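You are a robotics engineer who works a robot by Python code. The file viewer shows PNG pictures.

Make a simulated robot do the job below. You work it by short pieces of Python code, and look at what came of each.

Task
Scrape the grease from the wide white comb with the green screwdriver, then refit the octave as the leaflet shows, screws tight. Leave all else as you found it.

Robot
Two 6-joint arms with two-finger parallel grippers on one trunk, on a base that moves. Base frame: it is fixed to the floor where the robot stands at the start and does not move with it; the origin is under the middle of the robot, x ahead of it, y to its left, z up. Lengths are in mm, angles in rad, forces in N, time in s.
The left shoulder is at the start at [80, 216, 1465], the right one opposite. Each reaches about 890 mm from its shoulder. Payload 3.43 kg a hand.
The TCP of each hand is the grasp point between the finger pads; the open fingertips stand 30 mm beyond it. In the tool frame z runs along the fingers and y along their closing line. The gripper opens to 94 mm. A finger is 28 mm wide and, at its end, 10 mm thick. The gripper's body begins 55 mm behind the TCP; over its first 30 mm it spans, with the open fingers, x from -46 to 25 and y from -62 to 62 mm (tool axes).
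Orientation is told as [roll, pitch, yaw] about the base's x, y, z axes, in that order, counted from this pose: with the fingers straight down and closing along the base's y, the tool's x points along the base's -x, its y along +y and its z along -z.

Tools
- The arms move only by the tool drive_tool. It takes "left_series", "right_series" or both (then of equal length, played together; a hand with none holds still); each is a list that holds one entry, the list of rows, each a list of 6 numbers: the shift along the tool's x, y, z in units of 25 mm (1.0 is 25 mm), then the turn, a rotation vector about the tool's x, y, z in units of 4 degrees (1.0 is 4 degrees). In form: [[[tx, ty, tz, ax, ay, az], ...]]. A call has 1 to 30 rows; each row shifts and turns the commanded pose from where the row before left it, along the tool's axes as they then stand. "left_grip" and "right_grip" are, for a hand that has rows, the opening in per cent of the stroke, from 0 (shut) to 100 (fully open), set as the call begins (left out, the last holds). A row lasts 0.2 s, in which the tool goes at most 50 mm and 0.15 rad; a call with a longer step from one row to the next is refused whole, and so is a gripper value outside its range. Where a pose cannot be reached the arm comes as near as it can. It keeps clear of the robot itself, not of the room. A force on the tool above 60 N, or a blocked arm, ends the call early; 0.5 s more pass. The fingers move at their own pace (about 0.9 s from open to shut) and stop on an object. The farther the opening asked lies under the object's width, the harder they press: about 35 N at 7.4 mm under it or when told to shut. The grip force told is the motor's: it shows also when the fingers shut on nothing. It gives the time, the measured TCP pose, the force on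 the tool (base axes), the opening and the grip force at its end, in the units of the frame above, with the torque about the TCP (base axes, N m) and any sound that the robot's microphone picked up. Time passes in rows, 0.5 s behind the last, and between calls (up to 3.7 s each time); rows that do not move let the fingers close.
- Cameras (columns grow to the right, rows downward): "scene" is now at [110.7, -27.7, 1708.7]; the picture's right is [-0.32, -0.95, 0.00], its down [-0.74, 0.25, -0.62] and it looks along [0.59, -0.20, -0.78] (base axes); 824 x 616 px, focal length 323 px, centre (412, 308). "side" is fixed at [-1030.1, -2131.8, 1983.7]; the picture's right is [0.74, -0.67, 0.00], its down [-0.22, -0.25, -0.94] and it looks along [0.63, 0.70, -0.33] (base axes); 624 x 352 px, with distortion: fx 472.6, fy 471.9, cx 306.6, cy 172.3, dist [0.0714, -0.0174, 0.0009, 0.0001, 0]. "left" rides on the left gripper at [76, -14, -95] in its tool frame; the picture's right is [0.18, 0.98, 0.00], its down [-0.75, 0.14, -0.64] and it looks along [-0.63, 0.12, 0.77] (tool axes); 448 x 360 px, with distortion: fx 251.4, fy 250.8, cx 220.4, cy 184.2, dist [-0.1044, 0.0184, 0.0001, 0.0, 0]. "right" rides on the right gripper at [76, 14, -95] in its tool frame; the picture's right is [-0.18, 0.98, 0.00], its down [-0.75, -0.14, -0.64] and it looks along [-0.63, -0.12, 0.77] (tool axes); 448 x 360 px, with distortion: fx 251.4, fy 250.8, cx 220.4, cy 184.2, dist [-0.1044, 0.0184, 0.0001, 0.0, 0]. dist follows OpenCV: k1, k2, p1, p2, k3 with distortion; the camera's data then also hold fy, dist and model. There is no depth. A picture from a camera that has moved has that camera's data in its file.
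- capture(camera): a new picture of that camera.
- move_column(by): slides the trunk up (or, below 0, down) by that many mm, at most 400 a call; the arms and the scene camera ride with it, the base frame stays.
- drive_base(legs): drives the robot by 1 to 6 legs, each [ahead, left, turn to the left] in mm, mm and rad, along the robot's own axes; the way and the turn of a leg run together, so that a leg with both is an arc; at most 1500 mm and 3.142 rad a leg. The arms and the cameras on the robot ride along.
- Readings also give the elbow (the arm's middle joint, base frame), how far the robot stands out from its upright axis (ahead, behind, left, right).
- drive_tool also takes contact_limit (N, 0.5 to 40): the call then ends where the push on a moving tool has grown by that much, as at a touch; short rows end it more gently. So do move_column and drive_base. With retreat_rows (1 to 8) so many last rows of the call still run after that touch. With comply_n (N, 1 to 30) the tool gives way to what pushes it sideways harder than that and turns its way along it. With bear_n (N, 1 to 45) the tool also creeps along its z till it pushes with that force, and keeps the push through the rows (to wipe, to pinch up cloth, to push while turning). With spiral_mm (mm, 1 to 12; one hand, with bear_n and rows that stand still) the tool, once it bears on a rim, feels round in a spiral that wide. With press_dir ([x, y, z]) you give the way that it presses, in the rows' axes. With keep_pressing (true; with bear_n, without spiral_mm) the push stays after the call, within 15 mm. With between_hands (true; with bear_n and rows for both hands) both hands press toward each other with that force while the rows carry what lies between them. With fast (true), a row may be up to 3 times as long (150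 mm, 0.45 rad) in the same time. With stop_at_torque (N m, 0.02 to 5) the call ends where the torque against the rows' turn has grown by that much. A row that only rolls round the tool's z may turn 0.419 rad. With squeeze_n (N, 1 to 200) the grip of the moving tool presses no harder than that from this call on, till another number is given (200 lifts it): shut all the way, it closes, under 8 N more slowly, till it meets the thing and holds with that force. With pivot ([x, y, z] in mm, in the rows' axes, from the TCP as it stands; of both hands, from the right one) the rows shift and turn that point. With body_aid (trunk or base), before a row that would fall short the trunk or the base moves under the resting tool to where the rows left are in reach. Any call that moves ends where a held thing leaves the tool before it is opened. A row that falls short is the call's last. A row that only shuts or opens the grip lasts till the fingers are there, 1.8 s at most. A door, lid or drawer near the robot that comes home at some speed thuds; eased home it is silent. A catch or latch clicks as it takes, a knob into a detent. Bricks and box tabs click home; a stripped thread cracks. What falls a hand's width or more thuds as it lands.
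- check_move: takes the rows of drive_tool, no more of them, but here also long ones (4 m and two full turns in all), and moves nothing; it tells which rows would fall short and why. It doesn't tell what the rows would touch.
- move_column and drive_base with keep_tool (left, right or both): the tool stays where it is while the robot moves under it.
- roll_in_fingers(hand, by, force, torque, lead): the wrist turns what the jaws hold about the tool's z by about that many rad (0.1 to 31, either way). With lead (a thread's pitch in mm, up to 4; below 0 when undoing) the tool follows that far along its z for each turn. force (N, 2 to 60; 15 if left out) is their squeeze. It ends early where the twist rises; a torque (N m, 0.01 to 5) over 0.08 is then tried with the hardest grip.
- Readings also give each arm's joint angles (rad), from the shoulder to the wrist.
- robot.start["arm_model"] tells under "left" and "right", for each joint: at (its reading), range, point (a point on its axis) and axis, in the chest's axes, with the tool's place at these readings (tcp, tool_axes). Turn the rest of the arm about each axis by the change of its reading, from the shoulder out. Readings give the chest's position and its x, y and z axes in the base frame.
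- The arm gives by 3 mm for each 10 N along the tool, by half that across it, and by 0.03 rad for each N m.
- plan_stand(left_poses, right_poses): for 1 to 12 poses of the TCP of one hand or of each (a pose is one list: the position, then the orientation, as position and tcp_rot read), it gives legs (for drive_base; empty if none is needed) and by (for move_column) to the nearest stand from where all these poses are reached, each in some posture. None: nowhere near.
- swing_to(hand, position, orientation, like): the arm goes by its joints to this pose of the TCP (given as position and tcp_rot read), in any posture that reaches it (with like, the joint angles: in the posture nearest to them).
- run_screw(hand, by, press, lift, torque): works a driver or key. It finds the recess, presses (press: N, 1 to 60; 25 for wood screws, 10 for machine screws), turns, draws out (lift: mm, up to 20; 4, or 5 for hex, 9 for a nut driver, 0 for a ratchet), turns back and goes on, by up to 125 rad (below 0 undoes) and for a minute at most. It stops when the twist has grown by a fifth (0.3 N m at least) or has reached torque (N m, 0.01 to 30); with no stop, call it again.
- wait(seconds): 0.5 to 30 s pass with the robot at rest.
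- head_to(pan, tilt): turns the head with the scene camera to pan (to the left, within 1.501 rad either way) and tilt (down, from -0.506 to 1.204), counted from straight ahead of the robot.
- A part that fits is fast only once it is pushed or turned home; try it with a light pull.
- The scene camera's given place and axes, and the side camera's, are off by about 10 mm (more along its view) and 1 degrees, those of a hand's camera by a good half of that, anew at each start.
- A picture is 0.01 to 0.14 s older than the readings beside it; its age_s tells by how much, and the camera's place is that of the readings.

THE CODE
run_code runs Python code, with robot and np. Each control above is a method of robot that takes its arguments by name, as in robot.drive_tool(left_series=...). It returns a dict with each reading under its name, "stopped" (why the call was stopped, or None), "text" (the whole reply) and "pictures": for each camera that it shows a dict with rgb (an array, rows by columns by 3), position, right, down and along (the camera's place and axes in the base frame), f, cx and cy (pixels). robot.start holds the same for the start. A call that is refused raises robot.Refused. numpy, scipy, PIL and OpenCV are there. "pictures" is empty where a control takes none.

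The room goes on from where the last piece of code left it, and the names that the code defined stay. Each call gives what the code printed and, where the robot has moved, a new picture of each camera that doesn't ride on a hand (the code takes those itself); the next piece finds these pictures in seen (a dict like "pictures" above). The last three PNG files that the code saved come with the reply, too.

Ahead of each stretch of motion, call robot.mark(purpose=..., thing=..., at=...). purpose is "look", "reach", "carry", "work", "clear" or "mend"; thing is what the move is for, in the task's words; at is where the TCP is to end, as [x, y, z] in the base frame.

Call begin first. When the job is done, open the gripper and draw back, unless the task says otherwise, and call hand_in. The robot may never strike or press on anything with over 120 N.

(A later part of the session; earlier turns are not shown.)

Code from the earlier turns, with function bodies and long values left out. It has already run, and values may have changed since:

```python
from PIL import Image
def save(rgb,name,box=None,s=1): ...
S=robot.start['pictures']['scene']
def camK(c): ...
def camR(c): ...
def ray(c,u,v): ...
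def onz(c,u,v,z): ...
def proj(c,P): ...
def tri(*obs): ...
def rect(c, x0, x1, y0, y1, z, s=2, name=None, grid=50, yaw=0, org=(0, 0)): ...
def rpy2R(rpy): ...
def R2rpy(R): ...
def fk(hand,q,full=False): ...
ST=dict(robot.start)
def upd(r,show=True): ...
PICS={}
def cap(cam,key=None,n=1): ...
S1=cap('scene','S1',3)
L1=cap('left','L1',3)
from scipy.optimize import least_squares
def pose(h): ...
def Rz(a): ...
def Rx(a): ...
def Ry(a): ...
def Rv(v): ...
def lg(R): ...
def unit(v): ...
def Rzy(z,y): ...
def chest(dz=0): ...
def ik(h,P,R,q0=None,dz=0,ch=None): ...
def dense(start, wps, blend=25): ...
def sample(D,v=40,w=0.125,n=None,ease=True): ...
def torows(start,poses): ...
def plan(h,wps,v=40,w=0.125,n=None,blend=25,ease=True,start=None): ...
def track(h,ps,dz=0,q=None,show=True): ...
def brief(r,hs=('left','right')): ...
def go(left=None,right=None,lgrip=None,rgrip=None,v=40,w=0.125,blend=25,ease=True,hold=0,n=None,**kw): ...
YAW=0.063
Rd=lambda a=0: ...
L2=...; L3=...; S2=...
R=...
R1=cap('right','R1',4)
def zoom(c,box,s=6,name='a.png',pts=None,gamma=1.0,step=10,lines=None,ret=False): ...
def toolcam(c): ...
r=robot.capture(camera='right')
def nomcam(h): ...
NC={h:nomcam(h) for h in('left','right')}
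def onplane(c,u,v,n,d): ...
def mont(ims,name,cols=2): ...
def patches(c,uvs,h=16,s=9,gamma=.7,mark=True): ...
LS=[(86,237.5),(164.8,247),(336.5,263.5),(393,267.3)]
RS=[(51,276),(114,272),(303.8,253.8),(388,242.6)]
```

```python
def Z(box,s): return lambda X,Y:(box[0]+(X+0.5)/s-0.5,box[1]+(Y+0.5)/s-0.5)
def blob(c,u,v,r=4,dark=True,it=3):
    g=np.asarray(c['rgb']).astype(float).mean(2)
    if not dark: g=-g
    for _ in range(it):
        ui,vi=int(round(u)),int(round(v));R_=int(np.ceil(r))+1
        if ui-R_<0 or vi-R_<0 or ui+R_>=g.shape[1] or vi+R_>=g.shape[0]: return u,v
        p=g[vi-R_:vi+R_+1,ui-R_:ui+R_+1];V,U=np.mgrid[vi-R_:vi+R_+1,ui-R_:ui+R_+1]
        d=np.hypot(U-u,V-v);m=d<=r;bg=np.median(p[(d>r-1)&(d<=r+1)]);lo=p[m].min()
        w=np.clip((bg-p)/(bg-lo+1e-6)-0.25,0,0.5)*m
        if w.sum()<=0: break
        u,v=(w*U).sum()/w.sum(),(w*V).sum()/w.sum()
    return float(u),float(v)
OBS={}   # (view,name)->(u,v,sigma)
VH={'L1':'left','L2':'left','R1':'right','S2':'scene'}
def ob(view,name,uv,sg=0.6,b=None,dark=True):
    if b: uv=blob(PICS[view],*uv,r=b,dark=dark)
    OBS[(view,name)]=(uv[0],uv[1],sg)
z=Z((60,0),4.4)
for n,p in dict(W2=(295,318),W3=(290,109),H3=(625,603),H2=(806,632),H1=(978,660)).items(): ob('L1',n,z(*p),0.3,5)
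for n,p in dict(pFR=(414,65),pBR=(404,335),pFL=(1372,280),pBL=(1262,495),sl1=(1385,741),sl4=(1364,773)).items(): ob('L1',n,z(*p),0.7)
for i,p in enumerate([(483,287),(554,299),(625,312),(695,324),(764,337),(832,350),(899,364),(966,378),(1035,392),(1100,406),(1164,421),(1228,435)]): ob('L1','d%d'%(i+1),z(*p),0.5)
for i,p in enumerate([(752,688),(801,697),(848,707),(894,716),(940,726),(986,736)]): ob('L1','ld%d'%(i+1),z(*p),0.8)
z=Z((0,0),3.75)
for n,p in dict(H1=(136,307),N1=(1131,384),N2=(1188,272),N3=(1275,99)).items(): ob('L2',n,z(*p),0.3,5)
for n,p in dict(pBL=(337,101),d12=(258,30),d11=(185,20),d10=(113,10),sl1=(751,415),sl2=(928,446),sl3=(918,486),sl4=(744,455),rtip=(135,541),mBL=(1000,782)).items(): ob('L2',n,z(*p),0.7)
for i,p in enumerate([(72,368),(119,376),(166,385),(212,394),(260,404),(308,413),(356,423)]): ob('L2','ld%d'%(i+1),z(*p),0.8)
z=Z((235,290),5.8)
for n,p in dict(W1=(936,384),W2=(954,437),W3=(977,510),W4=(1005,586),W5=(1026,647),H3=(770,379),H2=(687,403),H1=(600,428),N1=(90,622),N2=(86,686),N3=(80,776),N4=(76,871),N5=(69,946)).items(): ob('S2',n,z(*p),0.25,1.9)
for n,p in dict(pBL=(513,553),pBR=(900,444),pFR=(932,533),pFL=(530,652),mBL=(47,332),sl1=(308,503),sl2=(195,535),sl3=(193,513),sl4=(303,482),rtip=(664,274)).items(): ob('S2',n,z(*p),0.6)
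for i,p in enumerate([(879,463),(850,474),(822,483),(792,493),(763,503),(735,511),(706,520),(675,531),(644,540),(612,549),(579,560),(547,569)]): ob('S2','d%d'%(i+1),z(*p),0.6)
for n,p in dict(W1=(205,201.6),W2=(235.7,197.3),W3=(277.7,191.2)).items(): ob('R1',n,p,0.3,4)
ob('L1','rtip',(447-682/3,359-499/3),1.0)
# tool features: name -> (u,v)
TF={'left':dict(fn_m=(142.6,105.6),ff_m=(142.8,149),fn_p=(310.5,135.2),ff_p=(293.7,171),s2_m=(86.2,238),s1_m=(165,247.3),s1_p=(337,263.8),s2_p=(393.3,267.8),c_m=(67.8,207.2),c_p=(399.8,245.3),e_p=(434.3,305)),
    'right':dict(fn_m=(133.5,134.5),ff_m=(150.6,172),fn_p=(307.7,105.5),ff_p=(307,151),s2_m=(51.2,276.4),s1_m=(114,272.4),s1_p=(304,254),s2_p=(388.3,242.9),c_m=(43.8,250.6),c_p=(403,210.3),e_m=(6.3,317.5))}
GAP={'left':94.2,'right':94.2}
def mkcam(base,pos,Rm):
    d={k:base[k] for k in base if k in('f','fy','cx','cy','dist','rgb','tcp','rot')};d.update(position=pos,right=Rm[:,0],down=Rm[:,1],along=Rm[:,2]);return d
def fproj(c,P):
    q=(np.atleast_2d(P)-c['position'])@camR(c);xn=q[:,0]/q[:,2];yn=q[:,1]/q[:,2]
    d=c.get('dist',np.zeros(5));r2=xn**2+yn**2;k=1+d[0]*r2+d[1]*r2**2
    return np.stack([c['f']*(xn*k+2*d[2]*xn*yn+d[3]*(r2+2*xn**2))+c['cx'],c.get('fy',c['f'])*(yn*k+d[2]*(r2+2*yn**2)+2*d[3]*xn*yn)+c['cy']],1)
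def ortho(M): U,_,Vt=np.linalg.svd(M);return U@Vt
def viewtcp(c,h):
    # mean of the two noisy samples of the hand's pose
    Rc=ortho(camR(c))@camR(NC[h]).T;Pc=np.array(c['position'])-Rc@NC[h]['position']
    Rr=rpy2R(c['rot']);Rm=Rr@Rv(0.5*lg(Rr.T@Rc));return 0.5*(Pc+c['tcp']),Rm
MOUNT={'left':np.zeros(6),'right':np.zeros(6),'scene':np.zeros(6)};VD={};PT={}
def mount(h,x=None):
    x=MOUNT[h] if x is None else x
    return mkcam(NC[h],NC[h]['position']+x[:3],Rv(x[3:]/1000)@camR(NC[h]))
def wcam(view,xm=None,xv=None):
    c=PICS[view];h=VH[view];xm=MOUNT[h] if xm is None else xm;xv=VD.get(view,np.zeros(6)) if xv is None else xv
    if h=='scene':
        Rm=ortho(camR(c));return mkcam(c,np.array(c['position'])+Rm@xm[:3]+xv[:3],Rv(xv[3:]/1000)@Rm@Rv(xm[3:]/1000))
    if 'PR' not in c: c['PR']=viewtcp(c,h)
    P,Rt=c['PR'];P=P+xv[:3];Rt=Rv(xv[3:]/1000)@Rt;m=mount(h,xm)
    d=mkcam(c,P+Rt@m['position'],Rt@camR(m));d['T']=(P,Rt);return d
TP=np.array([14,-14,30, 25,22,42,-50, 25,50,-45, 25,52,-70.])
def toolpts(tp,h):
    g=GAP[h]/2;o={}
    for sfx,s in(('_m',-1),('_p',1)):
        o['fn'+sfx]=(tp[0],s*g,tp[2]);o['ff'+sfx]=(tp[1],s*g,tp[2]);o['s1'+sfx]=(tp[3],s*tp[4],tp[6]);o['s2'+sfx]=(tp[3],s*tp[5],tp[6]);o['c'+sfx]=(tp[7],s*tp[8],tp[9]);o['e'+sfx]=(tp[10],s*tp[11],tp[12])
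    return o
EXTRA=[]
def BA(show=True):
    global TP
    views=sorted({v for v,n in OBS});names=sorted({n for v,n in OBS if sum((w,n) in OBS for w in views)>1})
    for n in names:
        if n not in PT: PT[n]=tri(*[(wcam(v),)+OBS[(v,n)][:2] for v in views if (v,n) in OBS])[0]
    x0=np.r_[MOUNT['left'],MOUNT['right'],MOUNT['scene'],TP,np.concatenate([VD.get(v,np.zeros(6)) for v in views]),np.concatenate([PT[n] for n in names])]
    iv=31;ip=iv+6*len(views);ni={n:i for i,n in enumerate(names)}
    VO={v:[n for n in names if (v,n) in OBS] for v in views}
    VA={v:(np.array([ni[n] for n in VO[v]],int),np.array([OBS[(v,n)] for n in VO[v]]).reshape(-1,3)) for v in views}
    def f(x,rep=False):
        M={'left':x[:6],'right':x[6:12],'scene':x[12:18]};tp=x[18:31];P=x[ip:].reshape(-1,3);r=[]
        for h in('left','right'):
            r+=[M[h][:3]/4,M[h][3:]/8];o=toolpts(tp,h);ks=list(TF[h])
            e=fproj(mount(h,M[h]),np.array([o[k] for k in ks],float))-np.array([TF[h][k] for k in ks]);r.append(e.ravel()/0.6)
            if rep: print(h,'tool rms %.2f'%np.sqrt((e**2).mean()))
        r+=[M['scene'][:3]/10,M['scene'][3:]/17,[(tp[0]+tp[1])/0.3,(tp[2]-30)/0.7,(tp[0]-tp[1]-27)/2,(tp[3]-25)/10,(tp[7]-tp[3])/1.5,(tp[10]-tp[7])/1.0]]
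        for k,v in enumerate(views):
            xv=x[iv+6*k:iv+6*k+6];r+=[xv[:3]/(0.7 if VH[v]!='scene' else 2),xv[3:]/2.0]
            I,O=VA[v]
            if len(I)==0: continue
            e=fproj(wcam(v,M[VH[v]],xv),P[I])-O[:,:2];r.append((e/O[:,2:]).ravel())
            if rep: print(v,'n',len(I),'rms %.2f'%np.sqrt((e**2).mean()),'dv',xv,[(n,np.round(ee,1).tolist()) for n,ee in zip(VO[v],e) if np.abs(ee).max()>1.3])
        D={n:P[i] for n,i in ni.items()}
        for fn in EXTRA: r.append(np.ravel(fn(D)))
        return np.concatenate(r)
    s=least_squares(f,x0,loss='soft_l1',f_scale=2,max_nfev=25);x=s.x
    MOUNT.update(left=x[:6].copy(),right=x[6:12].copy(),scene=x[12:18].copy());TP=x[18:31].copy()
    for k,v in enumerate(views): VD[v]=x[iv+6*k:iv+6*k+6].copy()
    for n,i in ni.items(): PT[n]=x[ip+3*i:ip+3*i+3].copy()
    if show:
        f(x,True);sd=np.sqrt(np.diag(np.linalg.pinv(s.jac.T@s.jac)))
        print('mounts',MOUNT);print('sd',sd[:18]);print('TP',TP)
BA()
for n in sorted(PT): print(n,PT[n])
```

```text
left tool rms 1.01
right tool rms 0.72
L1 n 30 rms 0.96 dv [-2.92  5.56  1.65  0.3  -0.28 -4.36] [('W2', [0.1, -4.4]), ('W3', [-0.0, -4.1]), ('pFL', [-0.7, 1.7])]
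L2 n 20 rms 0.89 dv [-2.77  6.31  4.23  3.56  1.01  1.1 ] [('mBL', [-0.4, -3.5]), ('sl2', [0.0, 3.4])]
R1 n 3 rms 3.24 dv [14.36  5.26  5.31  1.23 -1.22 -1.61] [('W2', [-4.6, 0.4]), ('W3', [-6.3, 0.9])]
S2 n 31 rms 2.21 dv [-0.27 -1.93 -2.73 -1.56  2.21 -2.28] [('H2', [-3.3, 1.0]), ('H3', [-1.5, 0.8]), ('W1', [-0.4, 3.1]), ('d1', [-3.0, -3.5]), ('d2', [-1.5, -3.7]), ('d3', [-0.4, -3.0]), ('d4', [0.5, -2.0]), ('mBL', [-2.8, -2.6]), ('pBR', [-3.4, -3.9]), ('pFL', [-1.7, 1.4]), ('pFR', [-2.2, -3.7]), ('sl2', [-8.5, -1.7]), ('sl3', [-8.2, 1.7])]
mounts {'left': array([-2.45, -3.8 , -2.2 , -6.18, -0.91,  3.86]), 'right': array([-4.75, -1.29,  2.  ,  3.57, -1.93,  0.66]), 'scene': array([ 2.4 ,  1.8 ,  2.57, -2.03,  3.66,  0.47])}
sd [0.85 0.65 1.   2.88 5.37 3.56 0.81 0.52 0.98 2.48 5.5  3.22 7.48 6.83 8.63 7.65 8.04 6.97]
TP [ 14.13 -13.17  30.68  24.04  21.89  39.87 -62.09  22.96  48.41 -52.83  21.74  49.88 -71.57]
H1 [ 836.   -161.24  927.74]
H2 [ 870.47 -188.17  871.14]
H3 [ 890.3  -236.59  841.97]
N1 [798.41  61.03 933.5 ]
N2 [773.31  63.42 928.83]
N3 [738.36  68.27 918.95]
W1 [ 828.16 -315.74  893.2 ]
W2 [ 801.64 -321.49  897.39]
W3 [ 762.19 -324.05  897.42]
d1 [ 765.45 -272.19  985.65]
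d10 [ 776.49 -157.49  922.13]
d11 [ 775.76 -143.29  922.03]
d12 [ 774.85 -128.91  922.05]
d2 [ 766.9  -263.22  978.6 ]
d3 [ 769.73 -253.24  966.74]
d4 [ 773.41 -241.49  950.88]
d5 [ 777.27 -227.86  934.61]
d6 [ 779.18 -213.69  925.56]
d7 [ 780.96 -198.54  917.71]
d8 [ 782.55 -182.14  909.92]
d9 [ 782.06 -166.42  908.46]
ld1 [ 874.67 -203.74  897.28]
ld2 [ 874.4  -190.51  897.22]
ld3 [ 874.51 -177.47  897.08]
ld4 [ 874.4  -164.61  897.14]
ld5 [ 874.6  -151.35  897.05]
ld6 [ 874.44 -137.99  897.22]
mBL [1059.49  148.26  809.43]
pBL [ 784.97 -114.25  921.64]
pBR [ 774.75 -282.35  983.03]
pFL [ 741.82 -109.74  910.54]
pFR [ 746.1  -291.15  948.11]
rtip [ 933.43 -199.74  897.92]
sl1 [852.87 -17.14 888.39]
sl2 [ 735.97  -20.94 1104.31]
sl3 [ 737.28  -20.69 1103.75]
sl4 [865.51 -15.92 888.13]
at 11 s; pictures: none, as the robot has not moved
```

```python
print({k:S2[k] for k in('position','right','down','along','f','cx','cy')})
for k in MOUNT: MOUNT[k]=np.zeros(6)
VD.clear();PT.clear()
for n,zz in [('H1',928),('H2',928),('H3',928),('W1',897),('W2',897),('W3',897),('d12',920),('d1',920),('pBL',920),('sl1',897),('sl2',897),('N1',897),('N3',897),('rtip',897),('mBL',894)]:
    print(n,[(v,onz(wcam(v),*OBS[(v,n)][:2],zz)[:2]) for v in VH if (v,n) in OBS])
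```

```text
{'position': array([ 379.8, -231.5, 1708.7]), 'right': array([-0.26, -0.96,  0.  ]), 'down': array([-0.76,  0.21, -0.62]), 'along': array([ 0.6 , -0.16, -0.78]), 'f': 322.6, 'cx': 412.0, 'cy': 308.0}
H1 [('L1', array([ 832.9 , -166.26])), ('L2', array([ 833.35, -161.49])), ('S2', array([ 845.08, -150.19]))]
H2 [('L1', array([ 835.75, -205.03])), ('S2', array([ 846.87, -190.8 ]))]
H3 [('L1', array([ 838.42, -244.11])), ('S2', array([ 849.97, -231.65]))]
W1 [('R1', array([ 810.95, -332.95])), ('S2', array([ 844.79, -310.3 ]))]
W2 [('L1', array([ 805.38, -323.67])), ('R1', array([ 780.7 , -335.27])), ('S2', array([ 814.37, -311.15]))]
W3 [('L1', array([ 765.58, -326.43])), ('R1', array([ 740.39, -338.18])), ('S2', array([ 773.  , -313.69]))]
d12 [('L1', array([ 773.71, -133.97])), ('L2', array([ 773.78, -130.95])), ('S2', array([ 784.78, -116.89]))]
d1 [('L1', array([ 783.7 , -282.91])), ('S2', array([ 797.35, -272.39]))]
pBL [('L1', array([ 783.32, -120.1 ])), ('L2', array([ 783.68, -116.28])), ('S2', array([ 796.6 , -102.88]))]
sl1 [('L1', array([844.04, -31.68])), ('L2', array([844.09, -22.62])), ('S2', array([859.96,  -7.79]))]
sl2 [('L2', array([840.84,  25.03])), ('S2', array([857.  ,  43.84]))]
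N1 [('L2', array([809.76,  69.49])), ('S2', array([825.56,  90.35]))]
N3 [('L2', array([739.55,  70.09])), ('S2', array([753.41,  91.11]))]
rtip [('L1', array([ 929.13, -204.16])), ('L2', array([ 930.58, -200.78])), ('S2', array([ 944.75, -189.5 ]))]
mBL [('L2', array([969.  ,  96.92])), ('S2', array([993.98, 117.9 ]))]
at 11 s; pictures: none, as the robot has not moved
```

```python
a=rect(wcam('R1'),640,980,-520,-220,897,2.2);b=rect(wcam('L1'),640,980,-520,-220,897,2.2);c_=rect(wcam('S2'),640,980,-520,-220,897,2.2);d_=rect(R1,640,980,-520,-220,897,2.2)
mont([a,b,c_,d_],'a.png',2)
print(wcam('R1')['position'],R1['position'],camR(wcam('R1')),camR(R1))
print(NC['right'])
```

```text
[ 776.09 -501.77 1074.29] [ 775.9 -502.8 1073.9] [[-0.99  0.09  0.07]
 [ 0.12  0.76  0.64]
 [ 0.    0.64 -0.77]] [[-0.99  0.09  0.07]
 [ 0.12  0.76  0.64]
 [ 0.    0.64 -0.77]]
{'f': 251.4, 'fy': 250.8, 'cx': 220.4, 'cy': 184.2, 'dist': array([-0.1 ,  0.02,  0.  ,  0.  ,  0.  ]), 'position': array([ 76.4,  14.3, -94.6]), 'right': array([-0.19,  0.98,  0.  ]), 'down': array([-0.75, -0.14, -0.64]), 'along': array([-0.63, -0.12,  0.77])}
at 11 s; pictures: a.png
```

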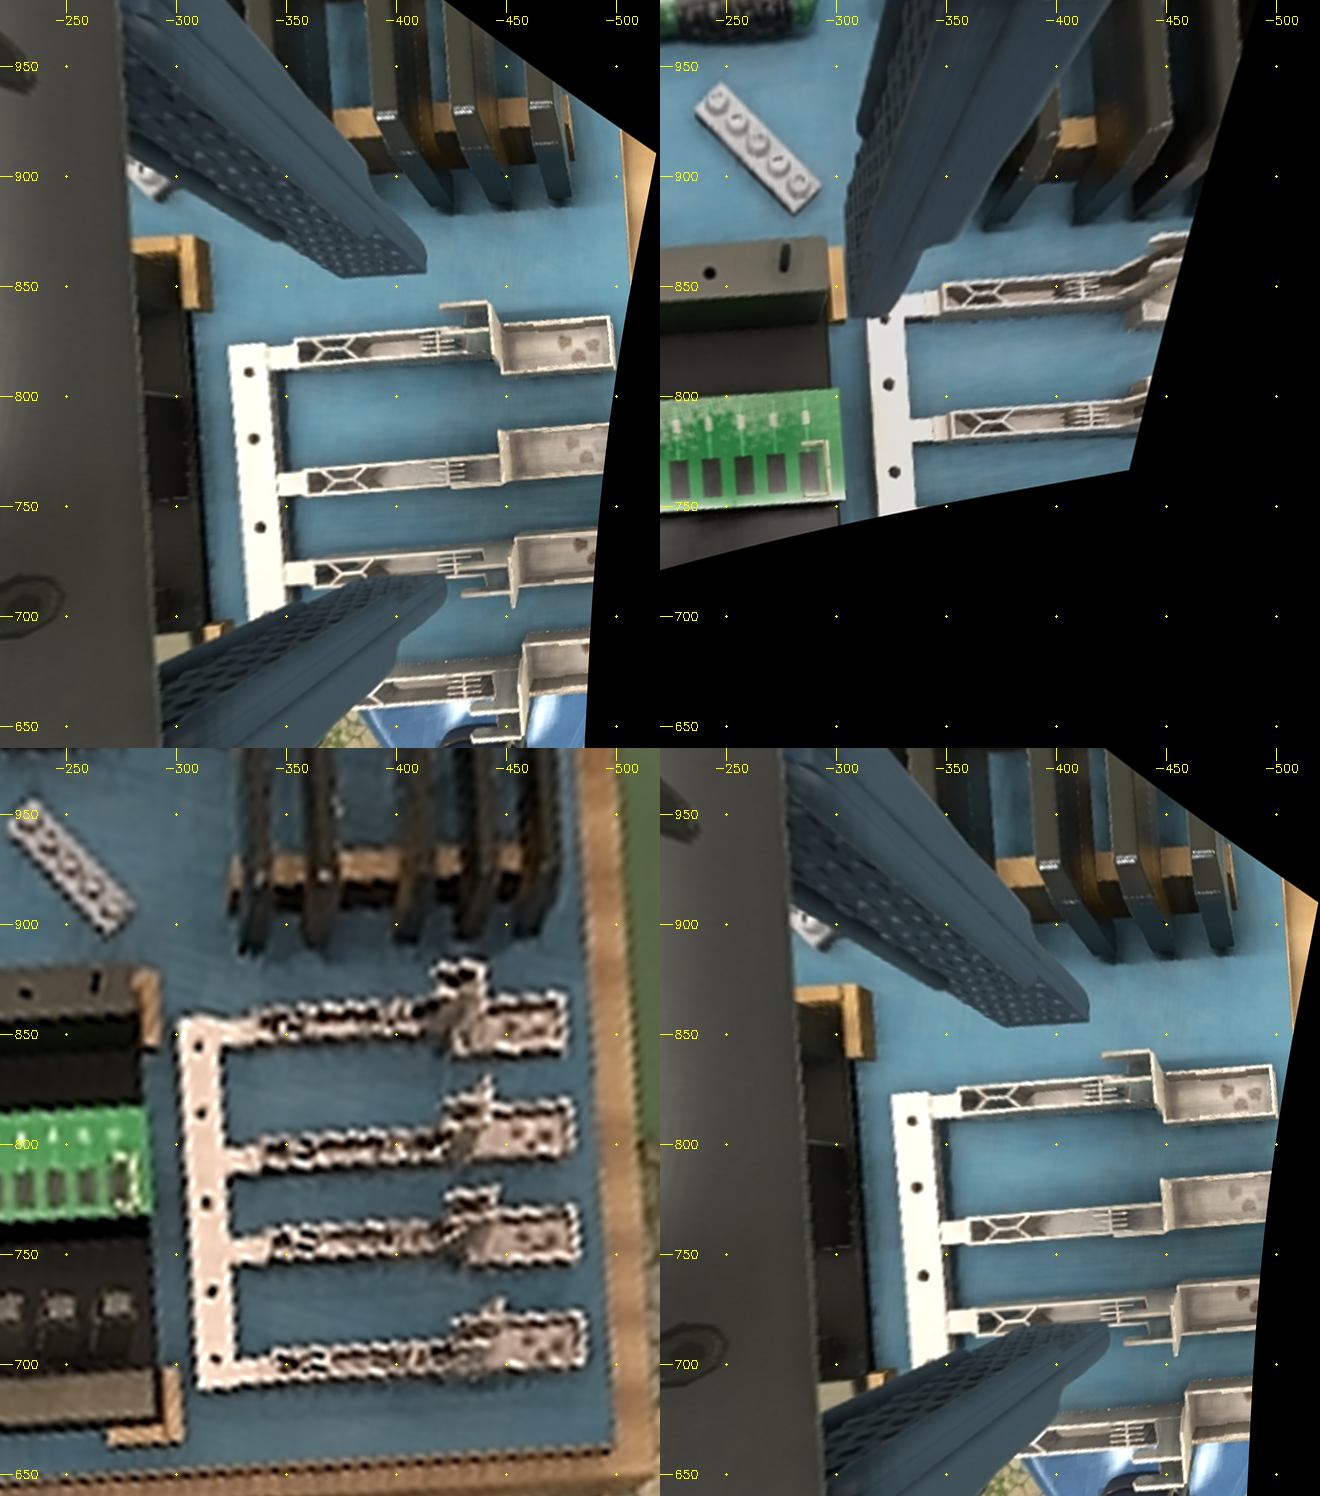

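```python
S3=cap('scene','S3',3)
mont([zoom(S1,(380,290,500,440),6,ret=True),zoom(S2,(380,290,500,440),6,ret=True),zoom(S3,(380,290,500,440),6,ret=True),zoom(S,(400,230,520,380),6,ret=True)],'a.png',2)
R1b=cap('right',None,2)
print(np.abs(R1b['rgb'].astype(float)-R1['rgb']).mean())
print(ST['text'])
save(np.rot90(R1b['rgb'],2),'b.png',None,2.5)
```

```text
9.122864996693123
clock: 10.9
left_position: [860.9, 393.2, 1161.5]
left_tcp_rot: [0.0, -0.771, 0.148]
left_wrist_force: [0.4, 0.5, 0.1]
left_moment: [-0.03, -0.01, 0.0]
left_finger_gap: 94.4
left_grasp_force: 0.1
left_joint angles: [0.689, 0.597, 0.0, 1.487, 0.41, -1.421, -0.525]
left_elbow: [504.9, 168.9, 1184.6]
right_position: [785.2, -423.4, 980.2]
right_tcp_rot: [0.003, -0.002, 1.637]
right_wrist_force: [-1.1, -0.1, -0.1]
right_moment: [0.0, 0.02, -0.01]
right_finger_gap: 93.9
right_grasp_force: 0.1
right_joint angles: [0.073, 0.209, 0.0, 1.693, 0.003, -1.904, -1.644]
right_elbow: [471.7, -422.0, 1118.1]
right joints allow a turn about the tool's z of: [4.538, -1.222]
trunk travel left (down, up): [-796.0, 44.0]
robot x, y, heading: [262.2, -212.1, 0.064]
stands out: [666.0, 347.0, 628.0, 350.0]
chest position: [268.6, -210.8, 1464.4]
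chest axes: [[0.9979, 0.0643, -0.0003], [-0.0643, 0.9979, -0.0002], [0.0003, 0.0002, 1.0]]
head pan, tilt: [-0.33, 0.899]
at 11 s; pictures: a.png, b.png
```

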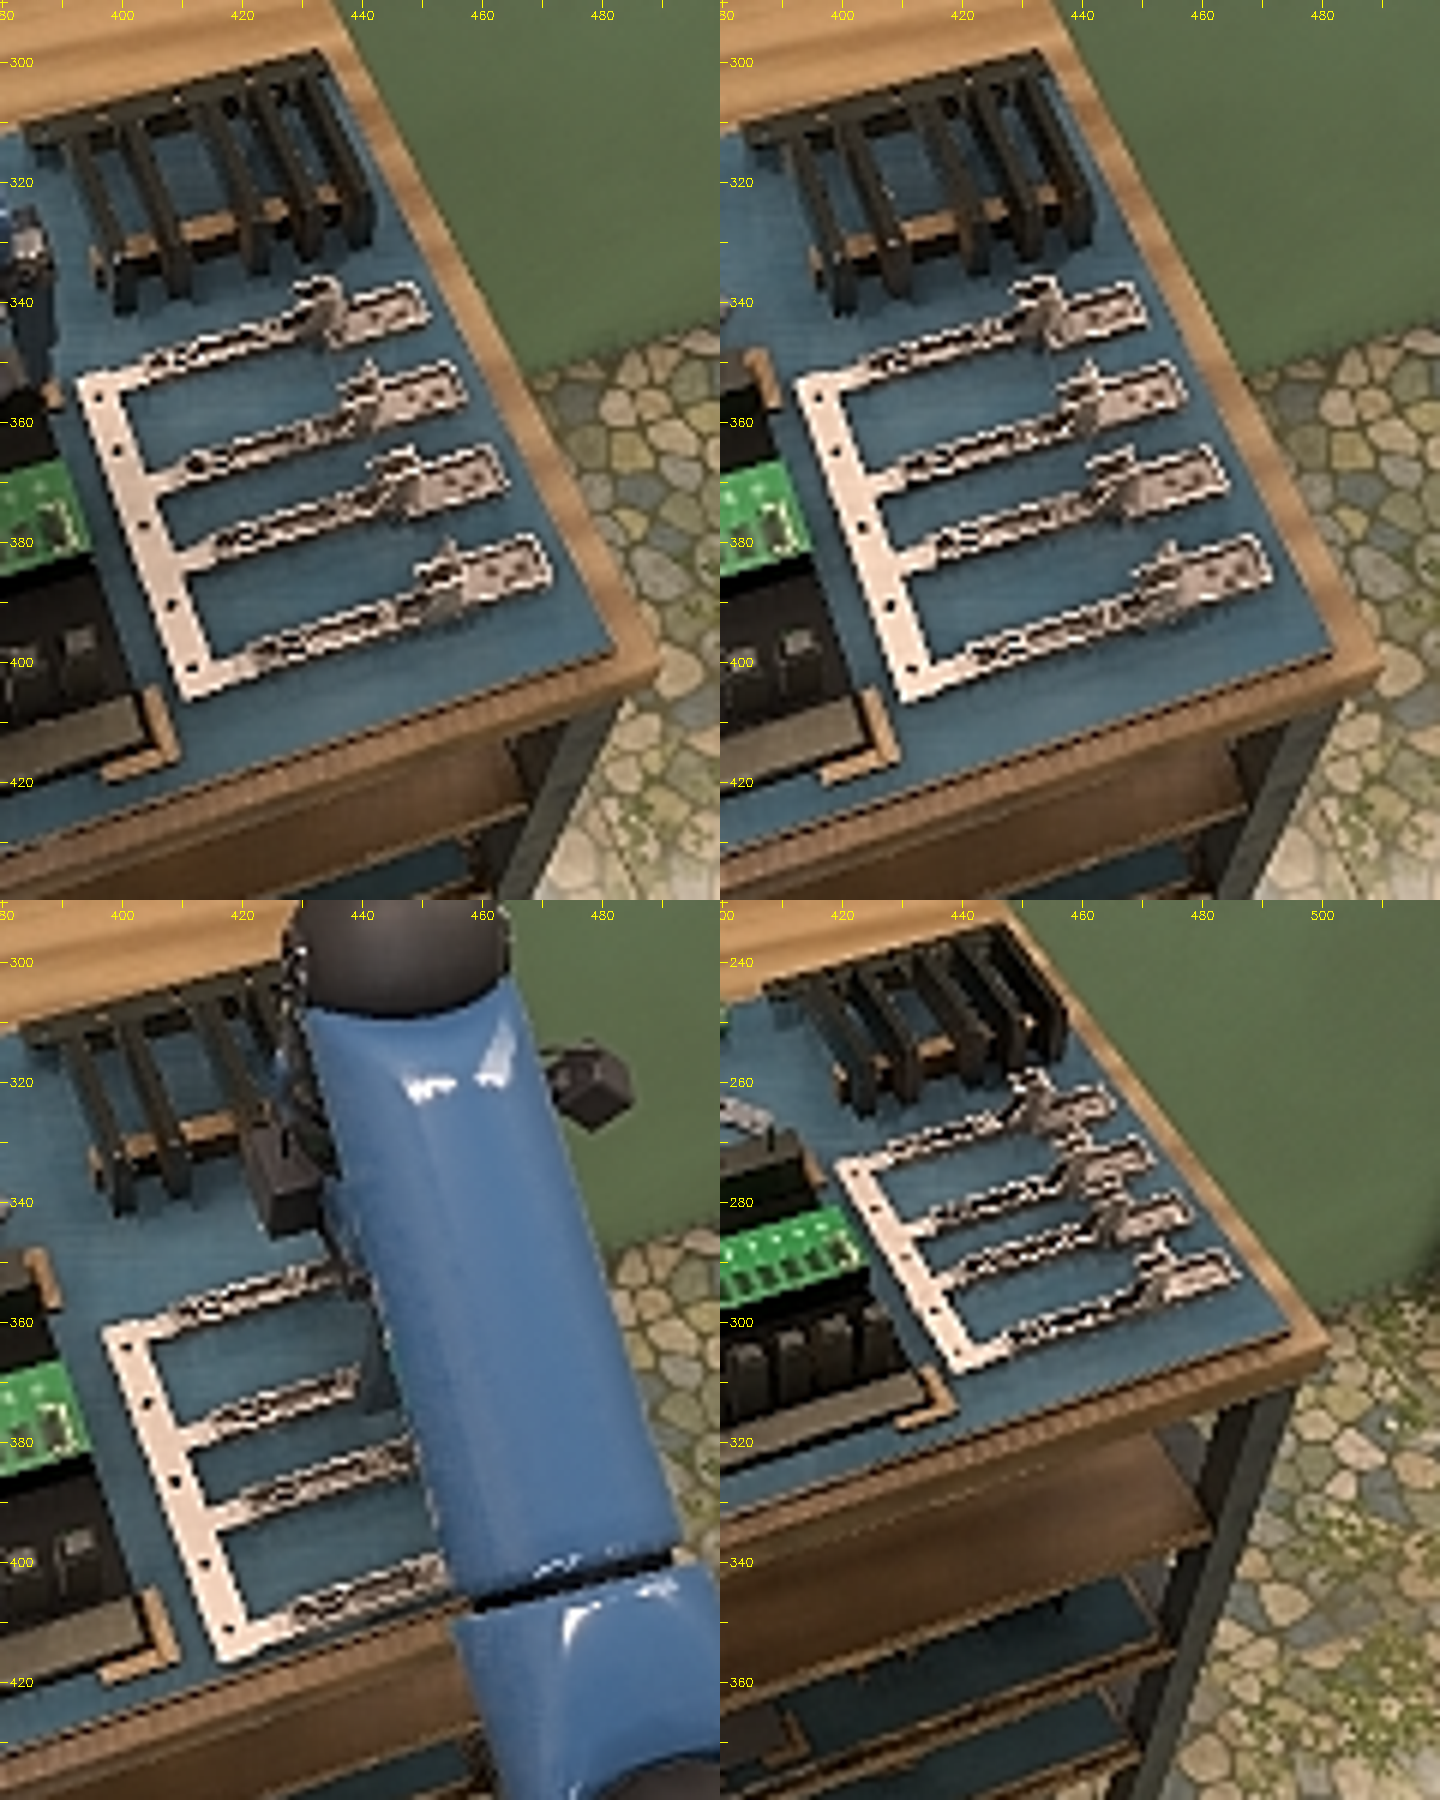

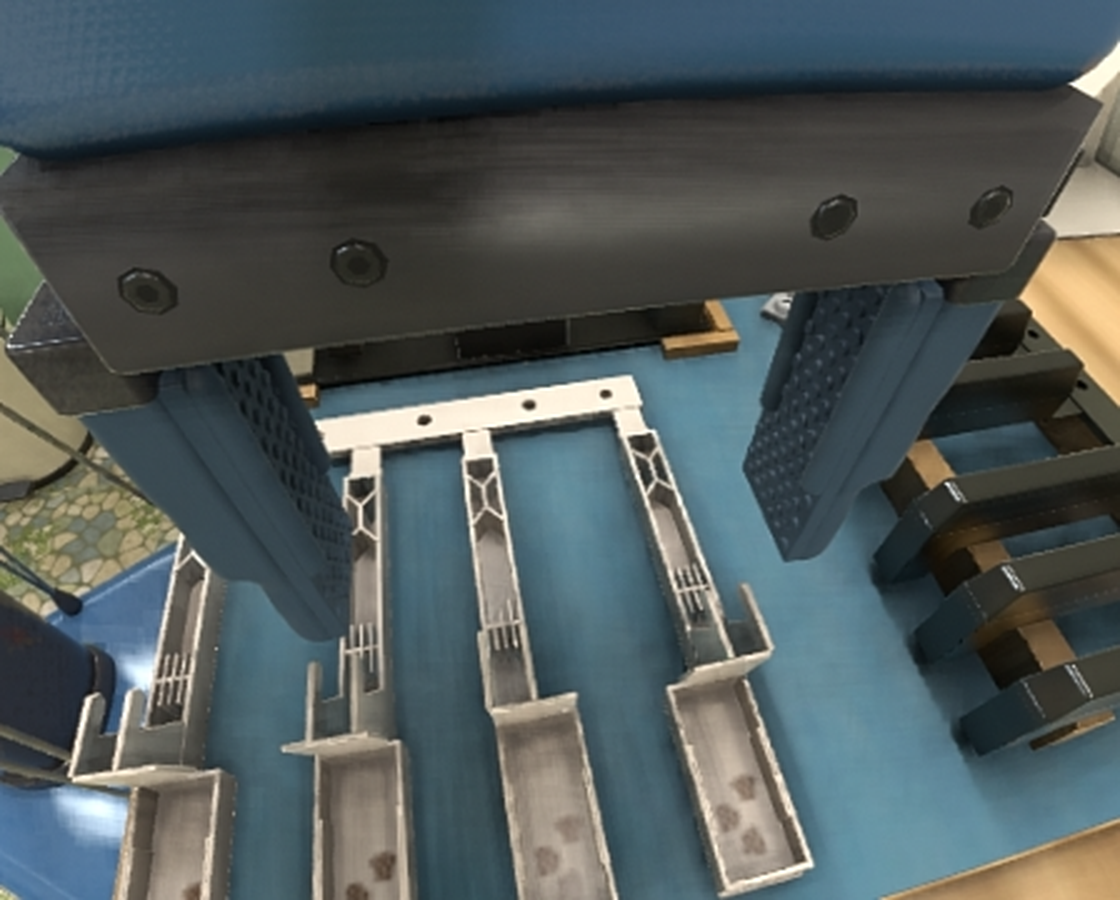

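```python
VH['S3']='scene'
for n in('W1','W2','W3'): OBS[('R1','V'+n[1])]=OBS.pop(('R1',n))
z=Z((380,290),6)
for n,p in dict(V1=(126,446),V2=(147,503),V3=(174,581),V4=(205,664),V5=(229,728)).items(): ob('S3',n,z(*p),0.25,1.9)
for (v,n),o in list(OBS.items()):
    if v=='S2' and n[0]!='W': OBS[('S3',n)]=(o[0],o[1],o[2]*1.4)
zi={'H':928,'W':897,'V':897,'d':920,'p':920,'s':897,'N':897,'r':897,'m':894,'l':898}
PT.clear();VD.clear()
for (v,n),o in OBS.items():
    if n not in PT: PT[n]=onz(wcam(v),o[0],o[1],zi[n[0]])
def cons(D):
    r=[]
    def samez(ns,sg=0.3):
        zs=np.array([D[n][2] for n in ns if n in D]);r.extend((zs-zs.mean())/sg)
    samez(['H1','H2','H3']);samez(['d%d'%i for i in range(1,13)]);samez(['pBL','pBR','pFL','pFR']);samez(['sl1','sl2','sl3','sl4'])
    samez(['W1','W2','W3','W4','W5','V1','V2','V3','V4','V5'],0.4);samez(['N1','N2','N3','N4','N5'],0.4);samez(['ld%d'%i for i in range(1,8)])
    r.append((D['d1'][2]-D['pBL'][2]-0.7)/0.7)
    for a,b in(('W2','W3'),('V2','V3'),('N2','N3')):
        r.append((np.linalg.norm(D[a]-D[b])-np.linalg.norm(D['H2']-D['H3']))/1.5)
    r.append((np.linalg.norm(D['W2']-D['W3'])-np.linalg.norm(D['V2']-D['V3']))/0.2)
    r.append((D['mBL'][2]-D['ld1'][2]+5)/3);r.append((D['sl1'][2]-D['ld1'][2])/3);r.append((D['N1'][2]-D['ld1'][2])/6)
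    return r
EXTRA[:]=[cons]
BA()
for n in sorted(PT): print(n,PT[n])
```

```text
left tool rms 0.21
right tool rms 0.36
L1 n 30 rms 0.12 dv [0.17 0.27 0.03 0.61 0.14 0.48] []
L2 n 20 rms 0.14 dv [ 0.07 -0.05  0.05  0.06 -0.02 -0.33] []
R1 n 3 rms 0.06 dv [ 0.64 -0.2  -0.04 -0.17  0.21  0.02] []
S2 n 32 rms 0.31 dv [-0.09 -0.09  0.02 -0.24 -0.01  0.13] [('d1', [-0.2, 1.4])]
S3 n 33 rms 0.30 dv [ 0.16 -0.05 -0.41  0.03  0.02 -0.04] [('d1', [-0.2, 1.4])]
mounts {'left': array([ -4.13,  -3.81,  -1.29, -10.38,  -3.71,  -2.71]), 'right': array([-6.14, -2.38,  2.05,  0.74,  3.15, -8.19]), 'scene': array([  3.15,   4.13,  10.25,   3.16,   7.88, -15.67])}
sd [0.68 0.5  0.82 2.38 4.88 2.62 0.67 0.39 0.82 2.03 5.09 2.67 5.21 5.93 3.54 6.85 5.86 3.3 ]
TP [ 13.57 -13.54  29.93  24.23  21.14  38.51 -62.7   23.68  46.33 -54.18  23.62  45.95 -72.66]
H1 [ 840.4  -164.66  925.57]
H2 [ 843.14 -204.51  925.54]
H3 [ 845.96 -244.56  925.57]
N1 [815.11  69.48 898.14]
N2 [784.72  69.33 898.24]
N3 [744.35  69.73 898.15]
N4 [704.69  70.38 898.18]
N5 [674.83  70.59 898.18]
V1 [ 811.99 -329.03  896.37]
V2 [ 782.07 -331.65  896.38]
V3 [ 742.1  -334.55  896.2 ]
V4 [ 703.14 -323.89  897.  ]
V5 [ 672.71 -325.86  897.  ]
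W1 [ 844.79 -310.3   897.  ]
W2 [ 811.29 -324.45  896.38]
W3 [ 771.29 -327.35  896.26]
W4 [ 733.01 -316.01  897.  ]
W5 [ 702.45 -317.97  897.  ]
d1 [ 789.69 -284.01  919.51]
d10 [ 781.28 -161.33  919.4 ]
d11 [ 780.36 -147.15  919.43]
d12 [ 779.31 -132.8   919.48]
d2 [ 788.75 -270.67  919.5 ]
d3 [ 787.91 -257.27  919.5 ]
d4 [ 786.86 -243.86  919.5 ]
d5 [ 785.92 -230.48  919.49]
d6 [ 785.   -217.16  919.49]
d7 [ 784.18 -203.71  919.49]
d8 [ 783.23 -189.92  919.47]
d9 [ 782.17 -175.56  919.48]
ld1 [ 878.2  -205.68  897.4 ]
ld2 [ 877.8  -192.56  897.44]
ld3 [ 877.78 -179.62  897.44]
ld4 [ 877.64 -166.89  897.45]
ld5 [ 877.74 -153.75  897.46]
ld6 [ 877.6  -140.54  897.47]
ld7 [ 871.46 -126.26  898.  ]
mBL [980.67  99.57 891.8 ]
pBL [ 789.49 -118.34  918.88]
pBR [ 801.89 -297.47  918.85]
pFL [ 743.23 -120.89  918.85]
pFR [ 755.37 -300.78  918.82]
rtip [ 938.36 -203.09  895.12]
sl1 [852.84 -23.58 892.79]
sl2 [849.32  26.04 892.79]
sl3 [862.03  27.37 892.79]
sl4 [864.97 -22.55 892.79]
at 11 s; pictures: none, as the robot has not moved
```

```python
zoom(L1,(135,180,290,235),9.5,'a.png',gamma=.8)
a=rect(wcam('L1'),900,1050,-340,-80,901,5,grid=10);b=rect(wcam('S2'),900,1050,-340,-80,901,5,grid=10)
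mont([a,b],'b.png',1)
rect(wcam('R1'),640,860,-520,-300,893,6,'c.png',grid=10)
```

```text
at 11 s; pictures: a.png, b.png, c.png
```

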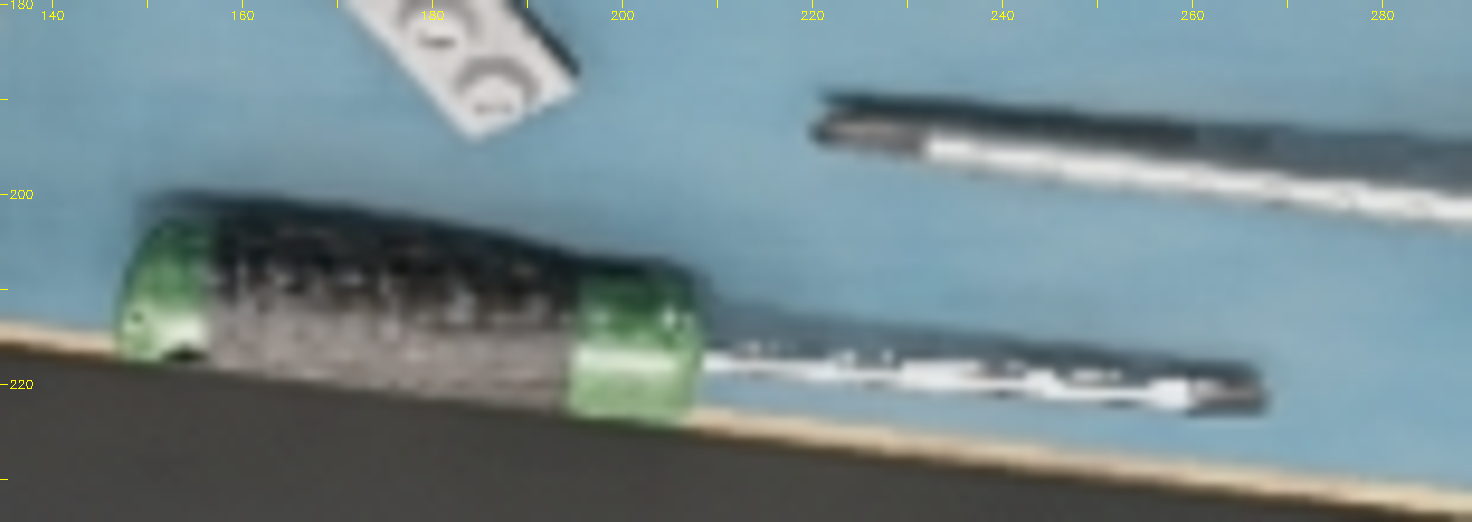

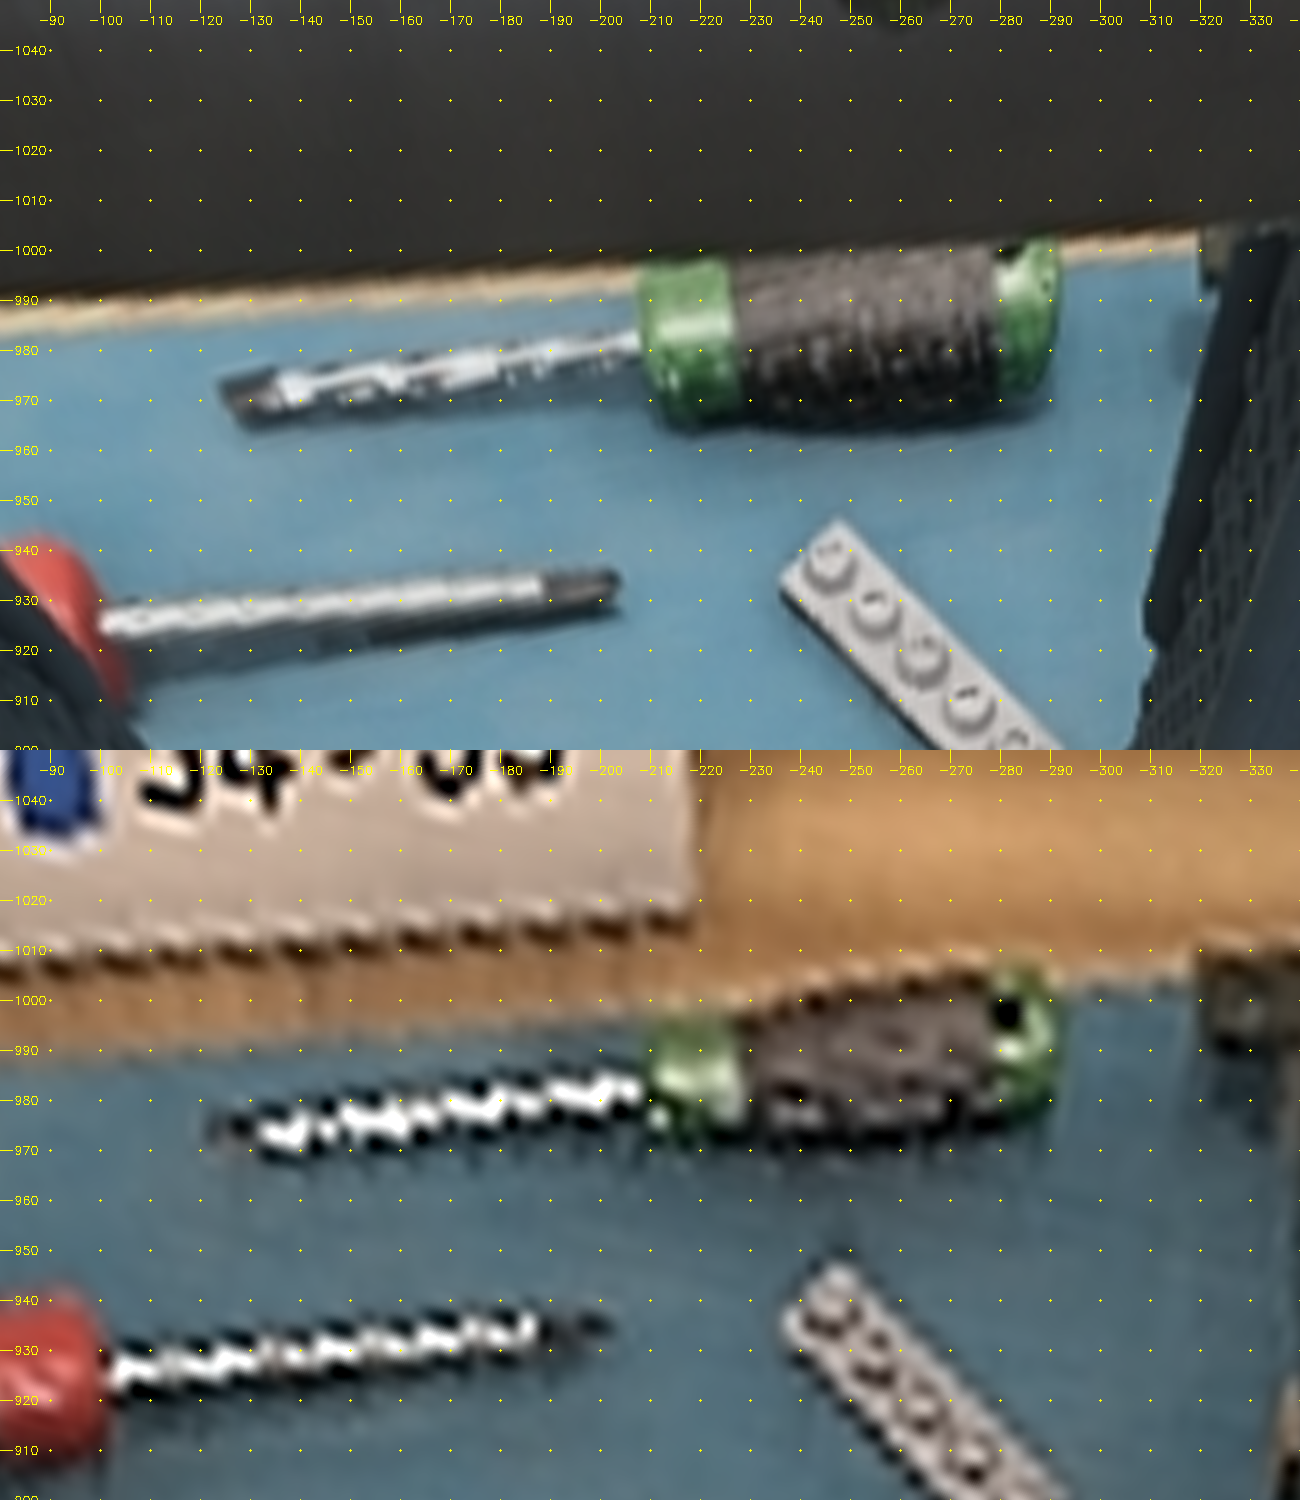

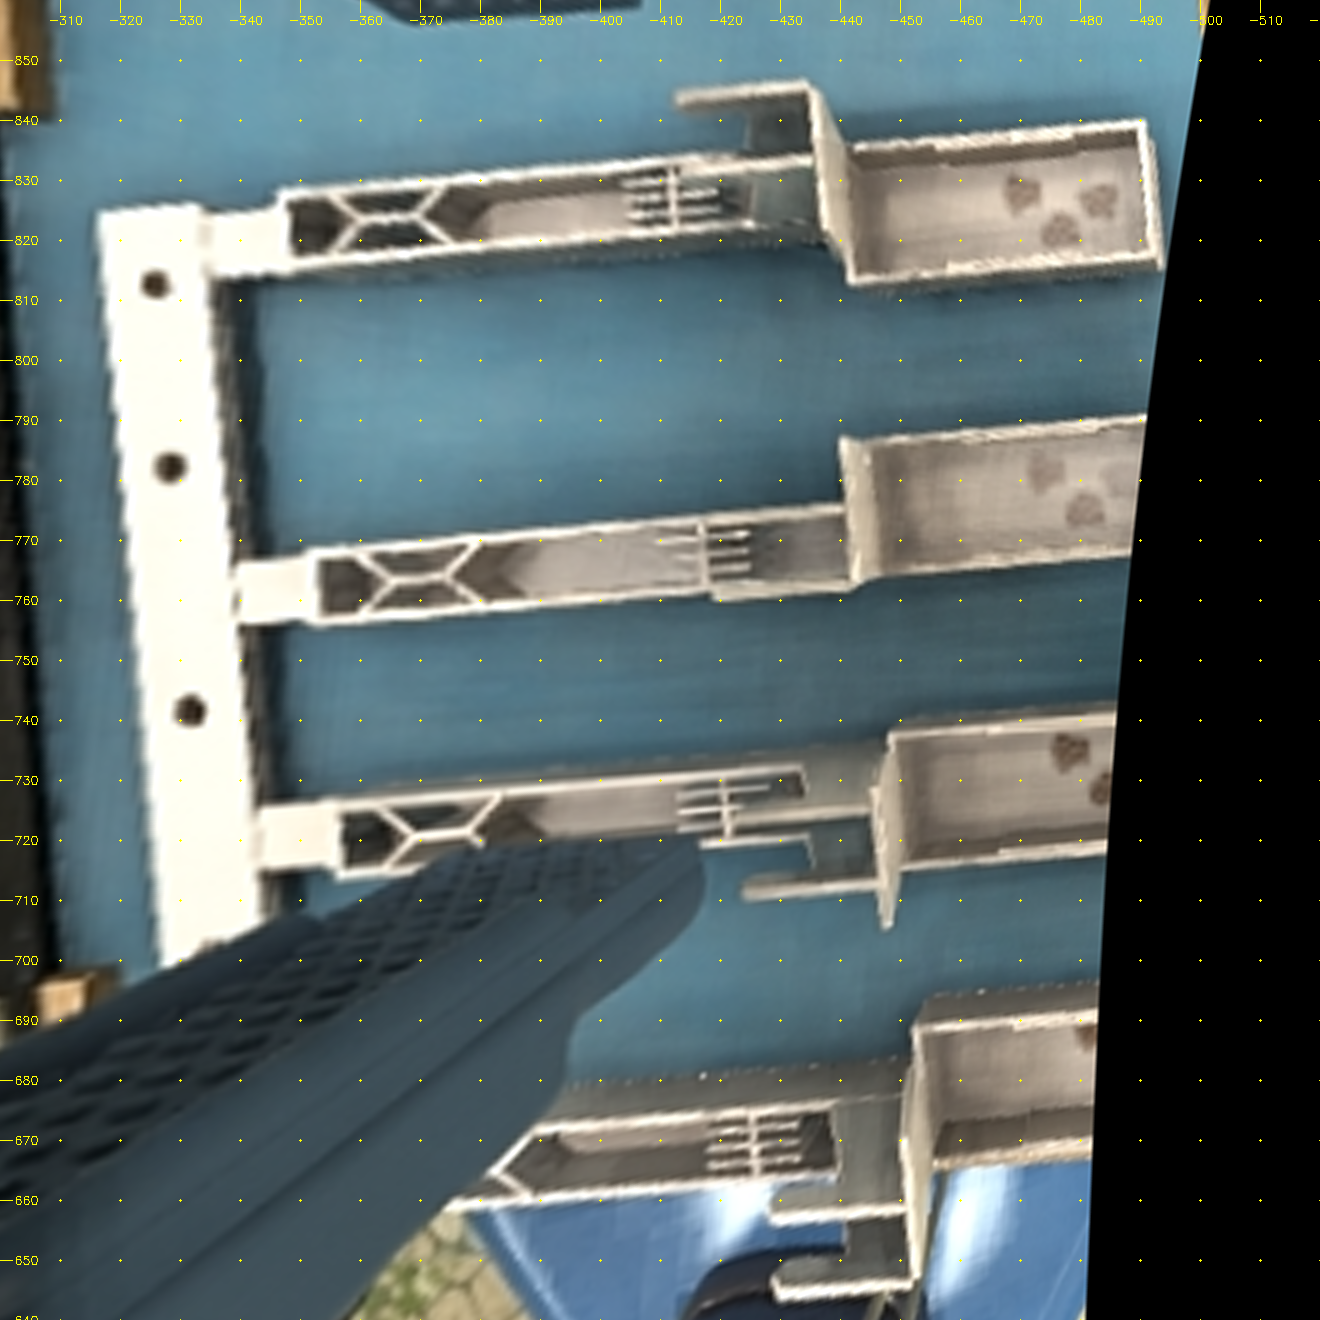

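```python
MAT=891.0
def Rdir(az,tilt,cam):
    # z tilted by 'tilt' from straight down toward azimuth az; cam=+1: camera on the upper side, -1: lower side
    h=np.array([np.cos(az),np.sin(az),0]);z=h*np.sin(tilt)+np.array([0,0,-np.cos(tilt)])
    x=(h*np.cos(tilt)+np.array([0,0,np.sin(tilt)]))*cam
    return np.array([x,np.cross(z,x),z]).T
gax=np.pi/2+0.07
Rg=Rdir(gax,np.radians(35),-1)
Gp=np.array([985.5,-250,MAT+12])   # handle axis point to be gripped
def tcp_for(G,Rg,clear,zmat=MAT):
    # TCP such that the lowest fingertip corner is 'clear' above the mat, and the chord at G's height is centred on G
    cs=[Rg@np.array([x,0,30.]) for x in(-13.6,13.6)];low=min(cs,key=lambda p:p[2]);hi=max(cs,key=lambda p:p[2])
    dz=G[2]-(zmat+clear)
    e1=unit(hi-low);e2=-Rg[:,2]
    t1=min(dz/max(e1[2],1e-6),27.2);a=low+e1*t1
    if a[2]-low[2]<dz-1e-6: a=a+e2*(dz-(a[2]-low[2]))/e2[2]
    b=low+e2*dz/e2[2]
    return G-(a+b)/2
Pg=tcp_for(Gp,Rg,2.0);print(Pg,Rg.T@(Gp-Pg))
for dz in(-120,-140,-160,-180): print(dz,ik('right',Pg,Rg,dz=dz))
tipT=Rg.T@(np.array([976,-123,MAT+9])-Pg);print('tip in tool',tipT)
for az in(90,60,45,0,-45,-90):
    Rs=Rdir(np.radians(az)+YAW,np.radians(62),1)
    for xk in(685,828):
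        P=np.array([xk,-480,893])-Rs@tipT
        best=min([ik('right',P,Rs,q0=[0.2,0.3,0,1.6,a,b,c]) for a,b,c in[(0,-1,2),(0,-1,-2),(1,-1.5,1),(-1,-1.5,1),(1,-1.5,-1),(-1,-1.5,-1)]],key=lambda t:t[1]-t[2])
        print(az,xk,P,best)
Rh=Rdir(-np.pi/2+0.075,np.radians(30),-1);Ph=tcp_for(np.array([764.5,-372,MAT+9]),Rh,2);print(Ph,ik('left',Ph,Rh))
Rh2=Rdir(-np.pi/2+0.075,np.radians(30),1);print(ik('left',Ph,Rh2))
```

```text
[ 986.18 -259.68  925.38] [ 4.88 -0.   23.9 ]
-120 (array([-0.  ,  1.02,  0.  ,  0.38,  0.62, -1.43, -1.67]), 2.4638247950386836e-10, 0.34099138381506927)
-140 (array([-0.  ,  0.97,  0.  ,  0.55,  0.61, -1.52, -1.6 ]), 1.5690634939597319e-12, 0.4833160894342463)
-160 (array([-0.  ,  0.95,  0.  ,  0.65,  0.61, -1.59, -1.56]), 4.179179944243574e-13, 0.415568849440372)
-180 (array([-0.  ,  0.94,  0.  ,  0.73,  0.61, -1.65, -1.52]), 1.3646422319816314e-10, 0.3587145481309453)
tip in tool [-97.72   0.59  99.4 ]
90 685 [ 687.04 -521.84 1025.95] (array([ 0.69,  0.17,  0.  ,  1.43,  1.01, -2.01,  1.25]), 83.72502890567176, 4.440892098500626e-16)
90 828 [ 830.04 -521.84 1025.95] (array([ 0.59,  0.65,  0.  ,  0.79, -2.19,  2.01, -2.  ]), 4.493069476064474, 3.9968028886505635e-15)
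60 685 [ 665.85 -517.26 1025.95] (array([ 0.92, -0.04,  0.  ,  1.79, -2.03,  2.01, -1.59]), 3.039788688734283e-10, 0.0016054877646785037)
60 828 [ 808.85 -517.26 1025.95] (array([ 0.68,  0.26,  0.  ,  1.42, -2.05,  1.76, -1.54]), 3.3542153100901365e-13, 0.24893678840501643)
45 685 [ 656.86 -511.03 1025.95] (array([ 0.98, -0.19,  0.  ,  1.94, -2.03,  1.82, -1.5 ]), 1.8932215198783507e-11, 0.18680308513532728)
45 828 [ 799.86 -511.03 1025.95] (array([ 0.68,  0.09,  0.  ,  1.64, -2.07,  1.56, -1.38]), 1.7557638995523408e-13, 0.4516942209946111)
0 685 [ 643.16 -482.04 1025.95] (array([ 0.69, -0.66,  0.  ,  2.24,  0.87, -0.83,  2.1 ]), 1.1441726706431958e-13, 0.32268301833278645)
0 828 [ 786.16 -482.04 1025.95] (array([ 0.35, -0.28,  0.  ,  2.02,  0.47, -0.74,  2.61]), 4.077984780084607e-13, 0.3913002060833102)
-45 685 [ 653.97 -451.86 1025.95] (array([-0.45, -0.5 ,  0.  ,  2.16, -1.04, -1.33, -1.82]), 2.2531561182737585e-13, 0.40182220008981284)
-45 828 [ 796.97 -451.86 1025.95] (array([-0.22, -0.12,  0.  ,  1.88, -0.94, -1.19, -2.03]), 2.6359061591329147e-13, 0.6898957918533724)
-90 685 [ 682.96 -438.16 1025.95] (array([-0.41, -0.02,  0.  ,  1.77, -1.11, -2.01, -1.53]), 5.091339942199178, 2.220446049250313e-15)
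-90 828 [ 825.96 -438.16 1025.95] (array([-0.28,  0.36,  0.  ,  1.28,  2.06,  1.85,  1.65]), 5.760930005516797e-13, 0.1556700752883693)
[ 763.96 -364.76  925.78] (array([-0.64,  0.43,  0.  ,  1.1 ,  0.44, -1.23, -1.01]), 4.031544980477661e-13, 0.7741663594406132)
(array([-0.64,  0.43,  0.  ,  1.1 ,  0.44, -1.23,  2.14]), 7.199083481025981e-13, 0.774335168792285)
at 11 s; pictures: none, as the robot has not moved
```

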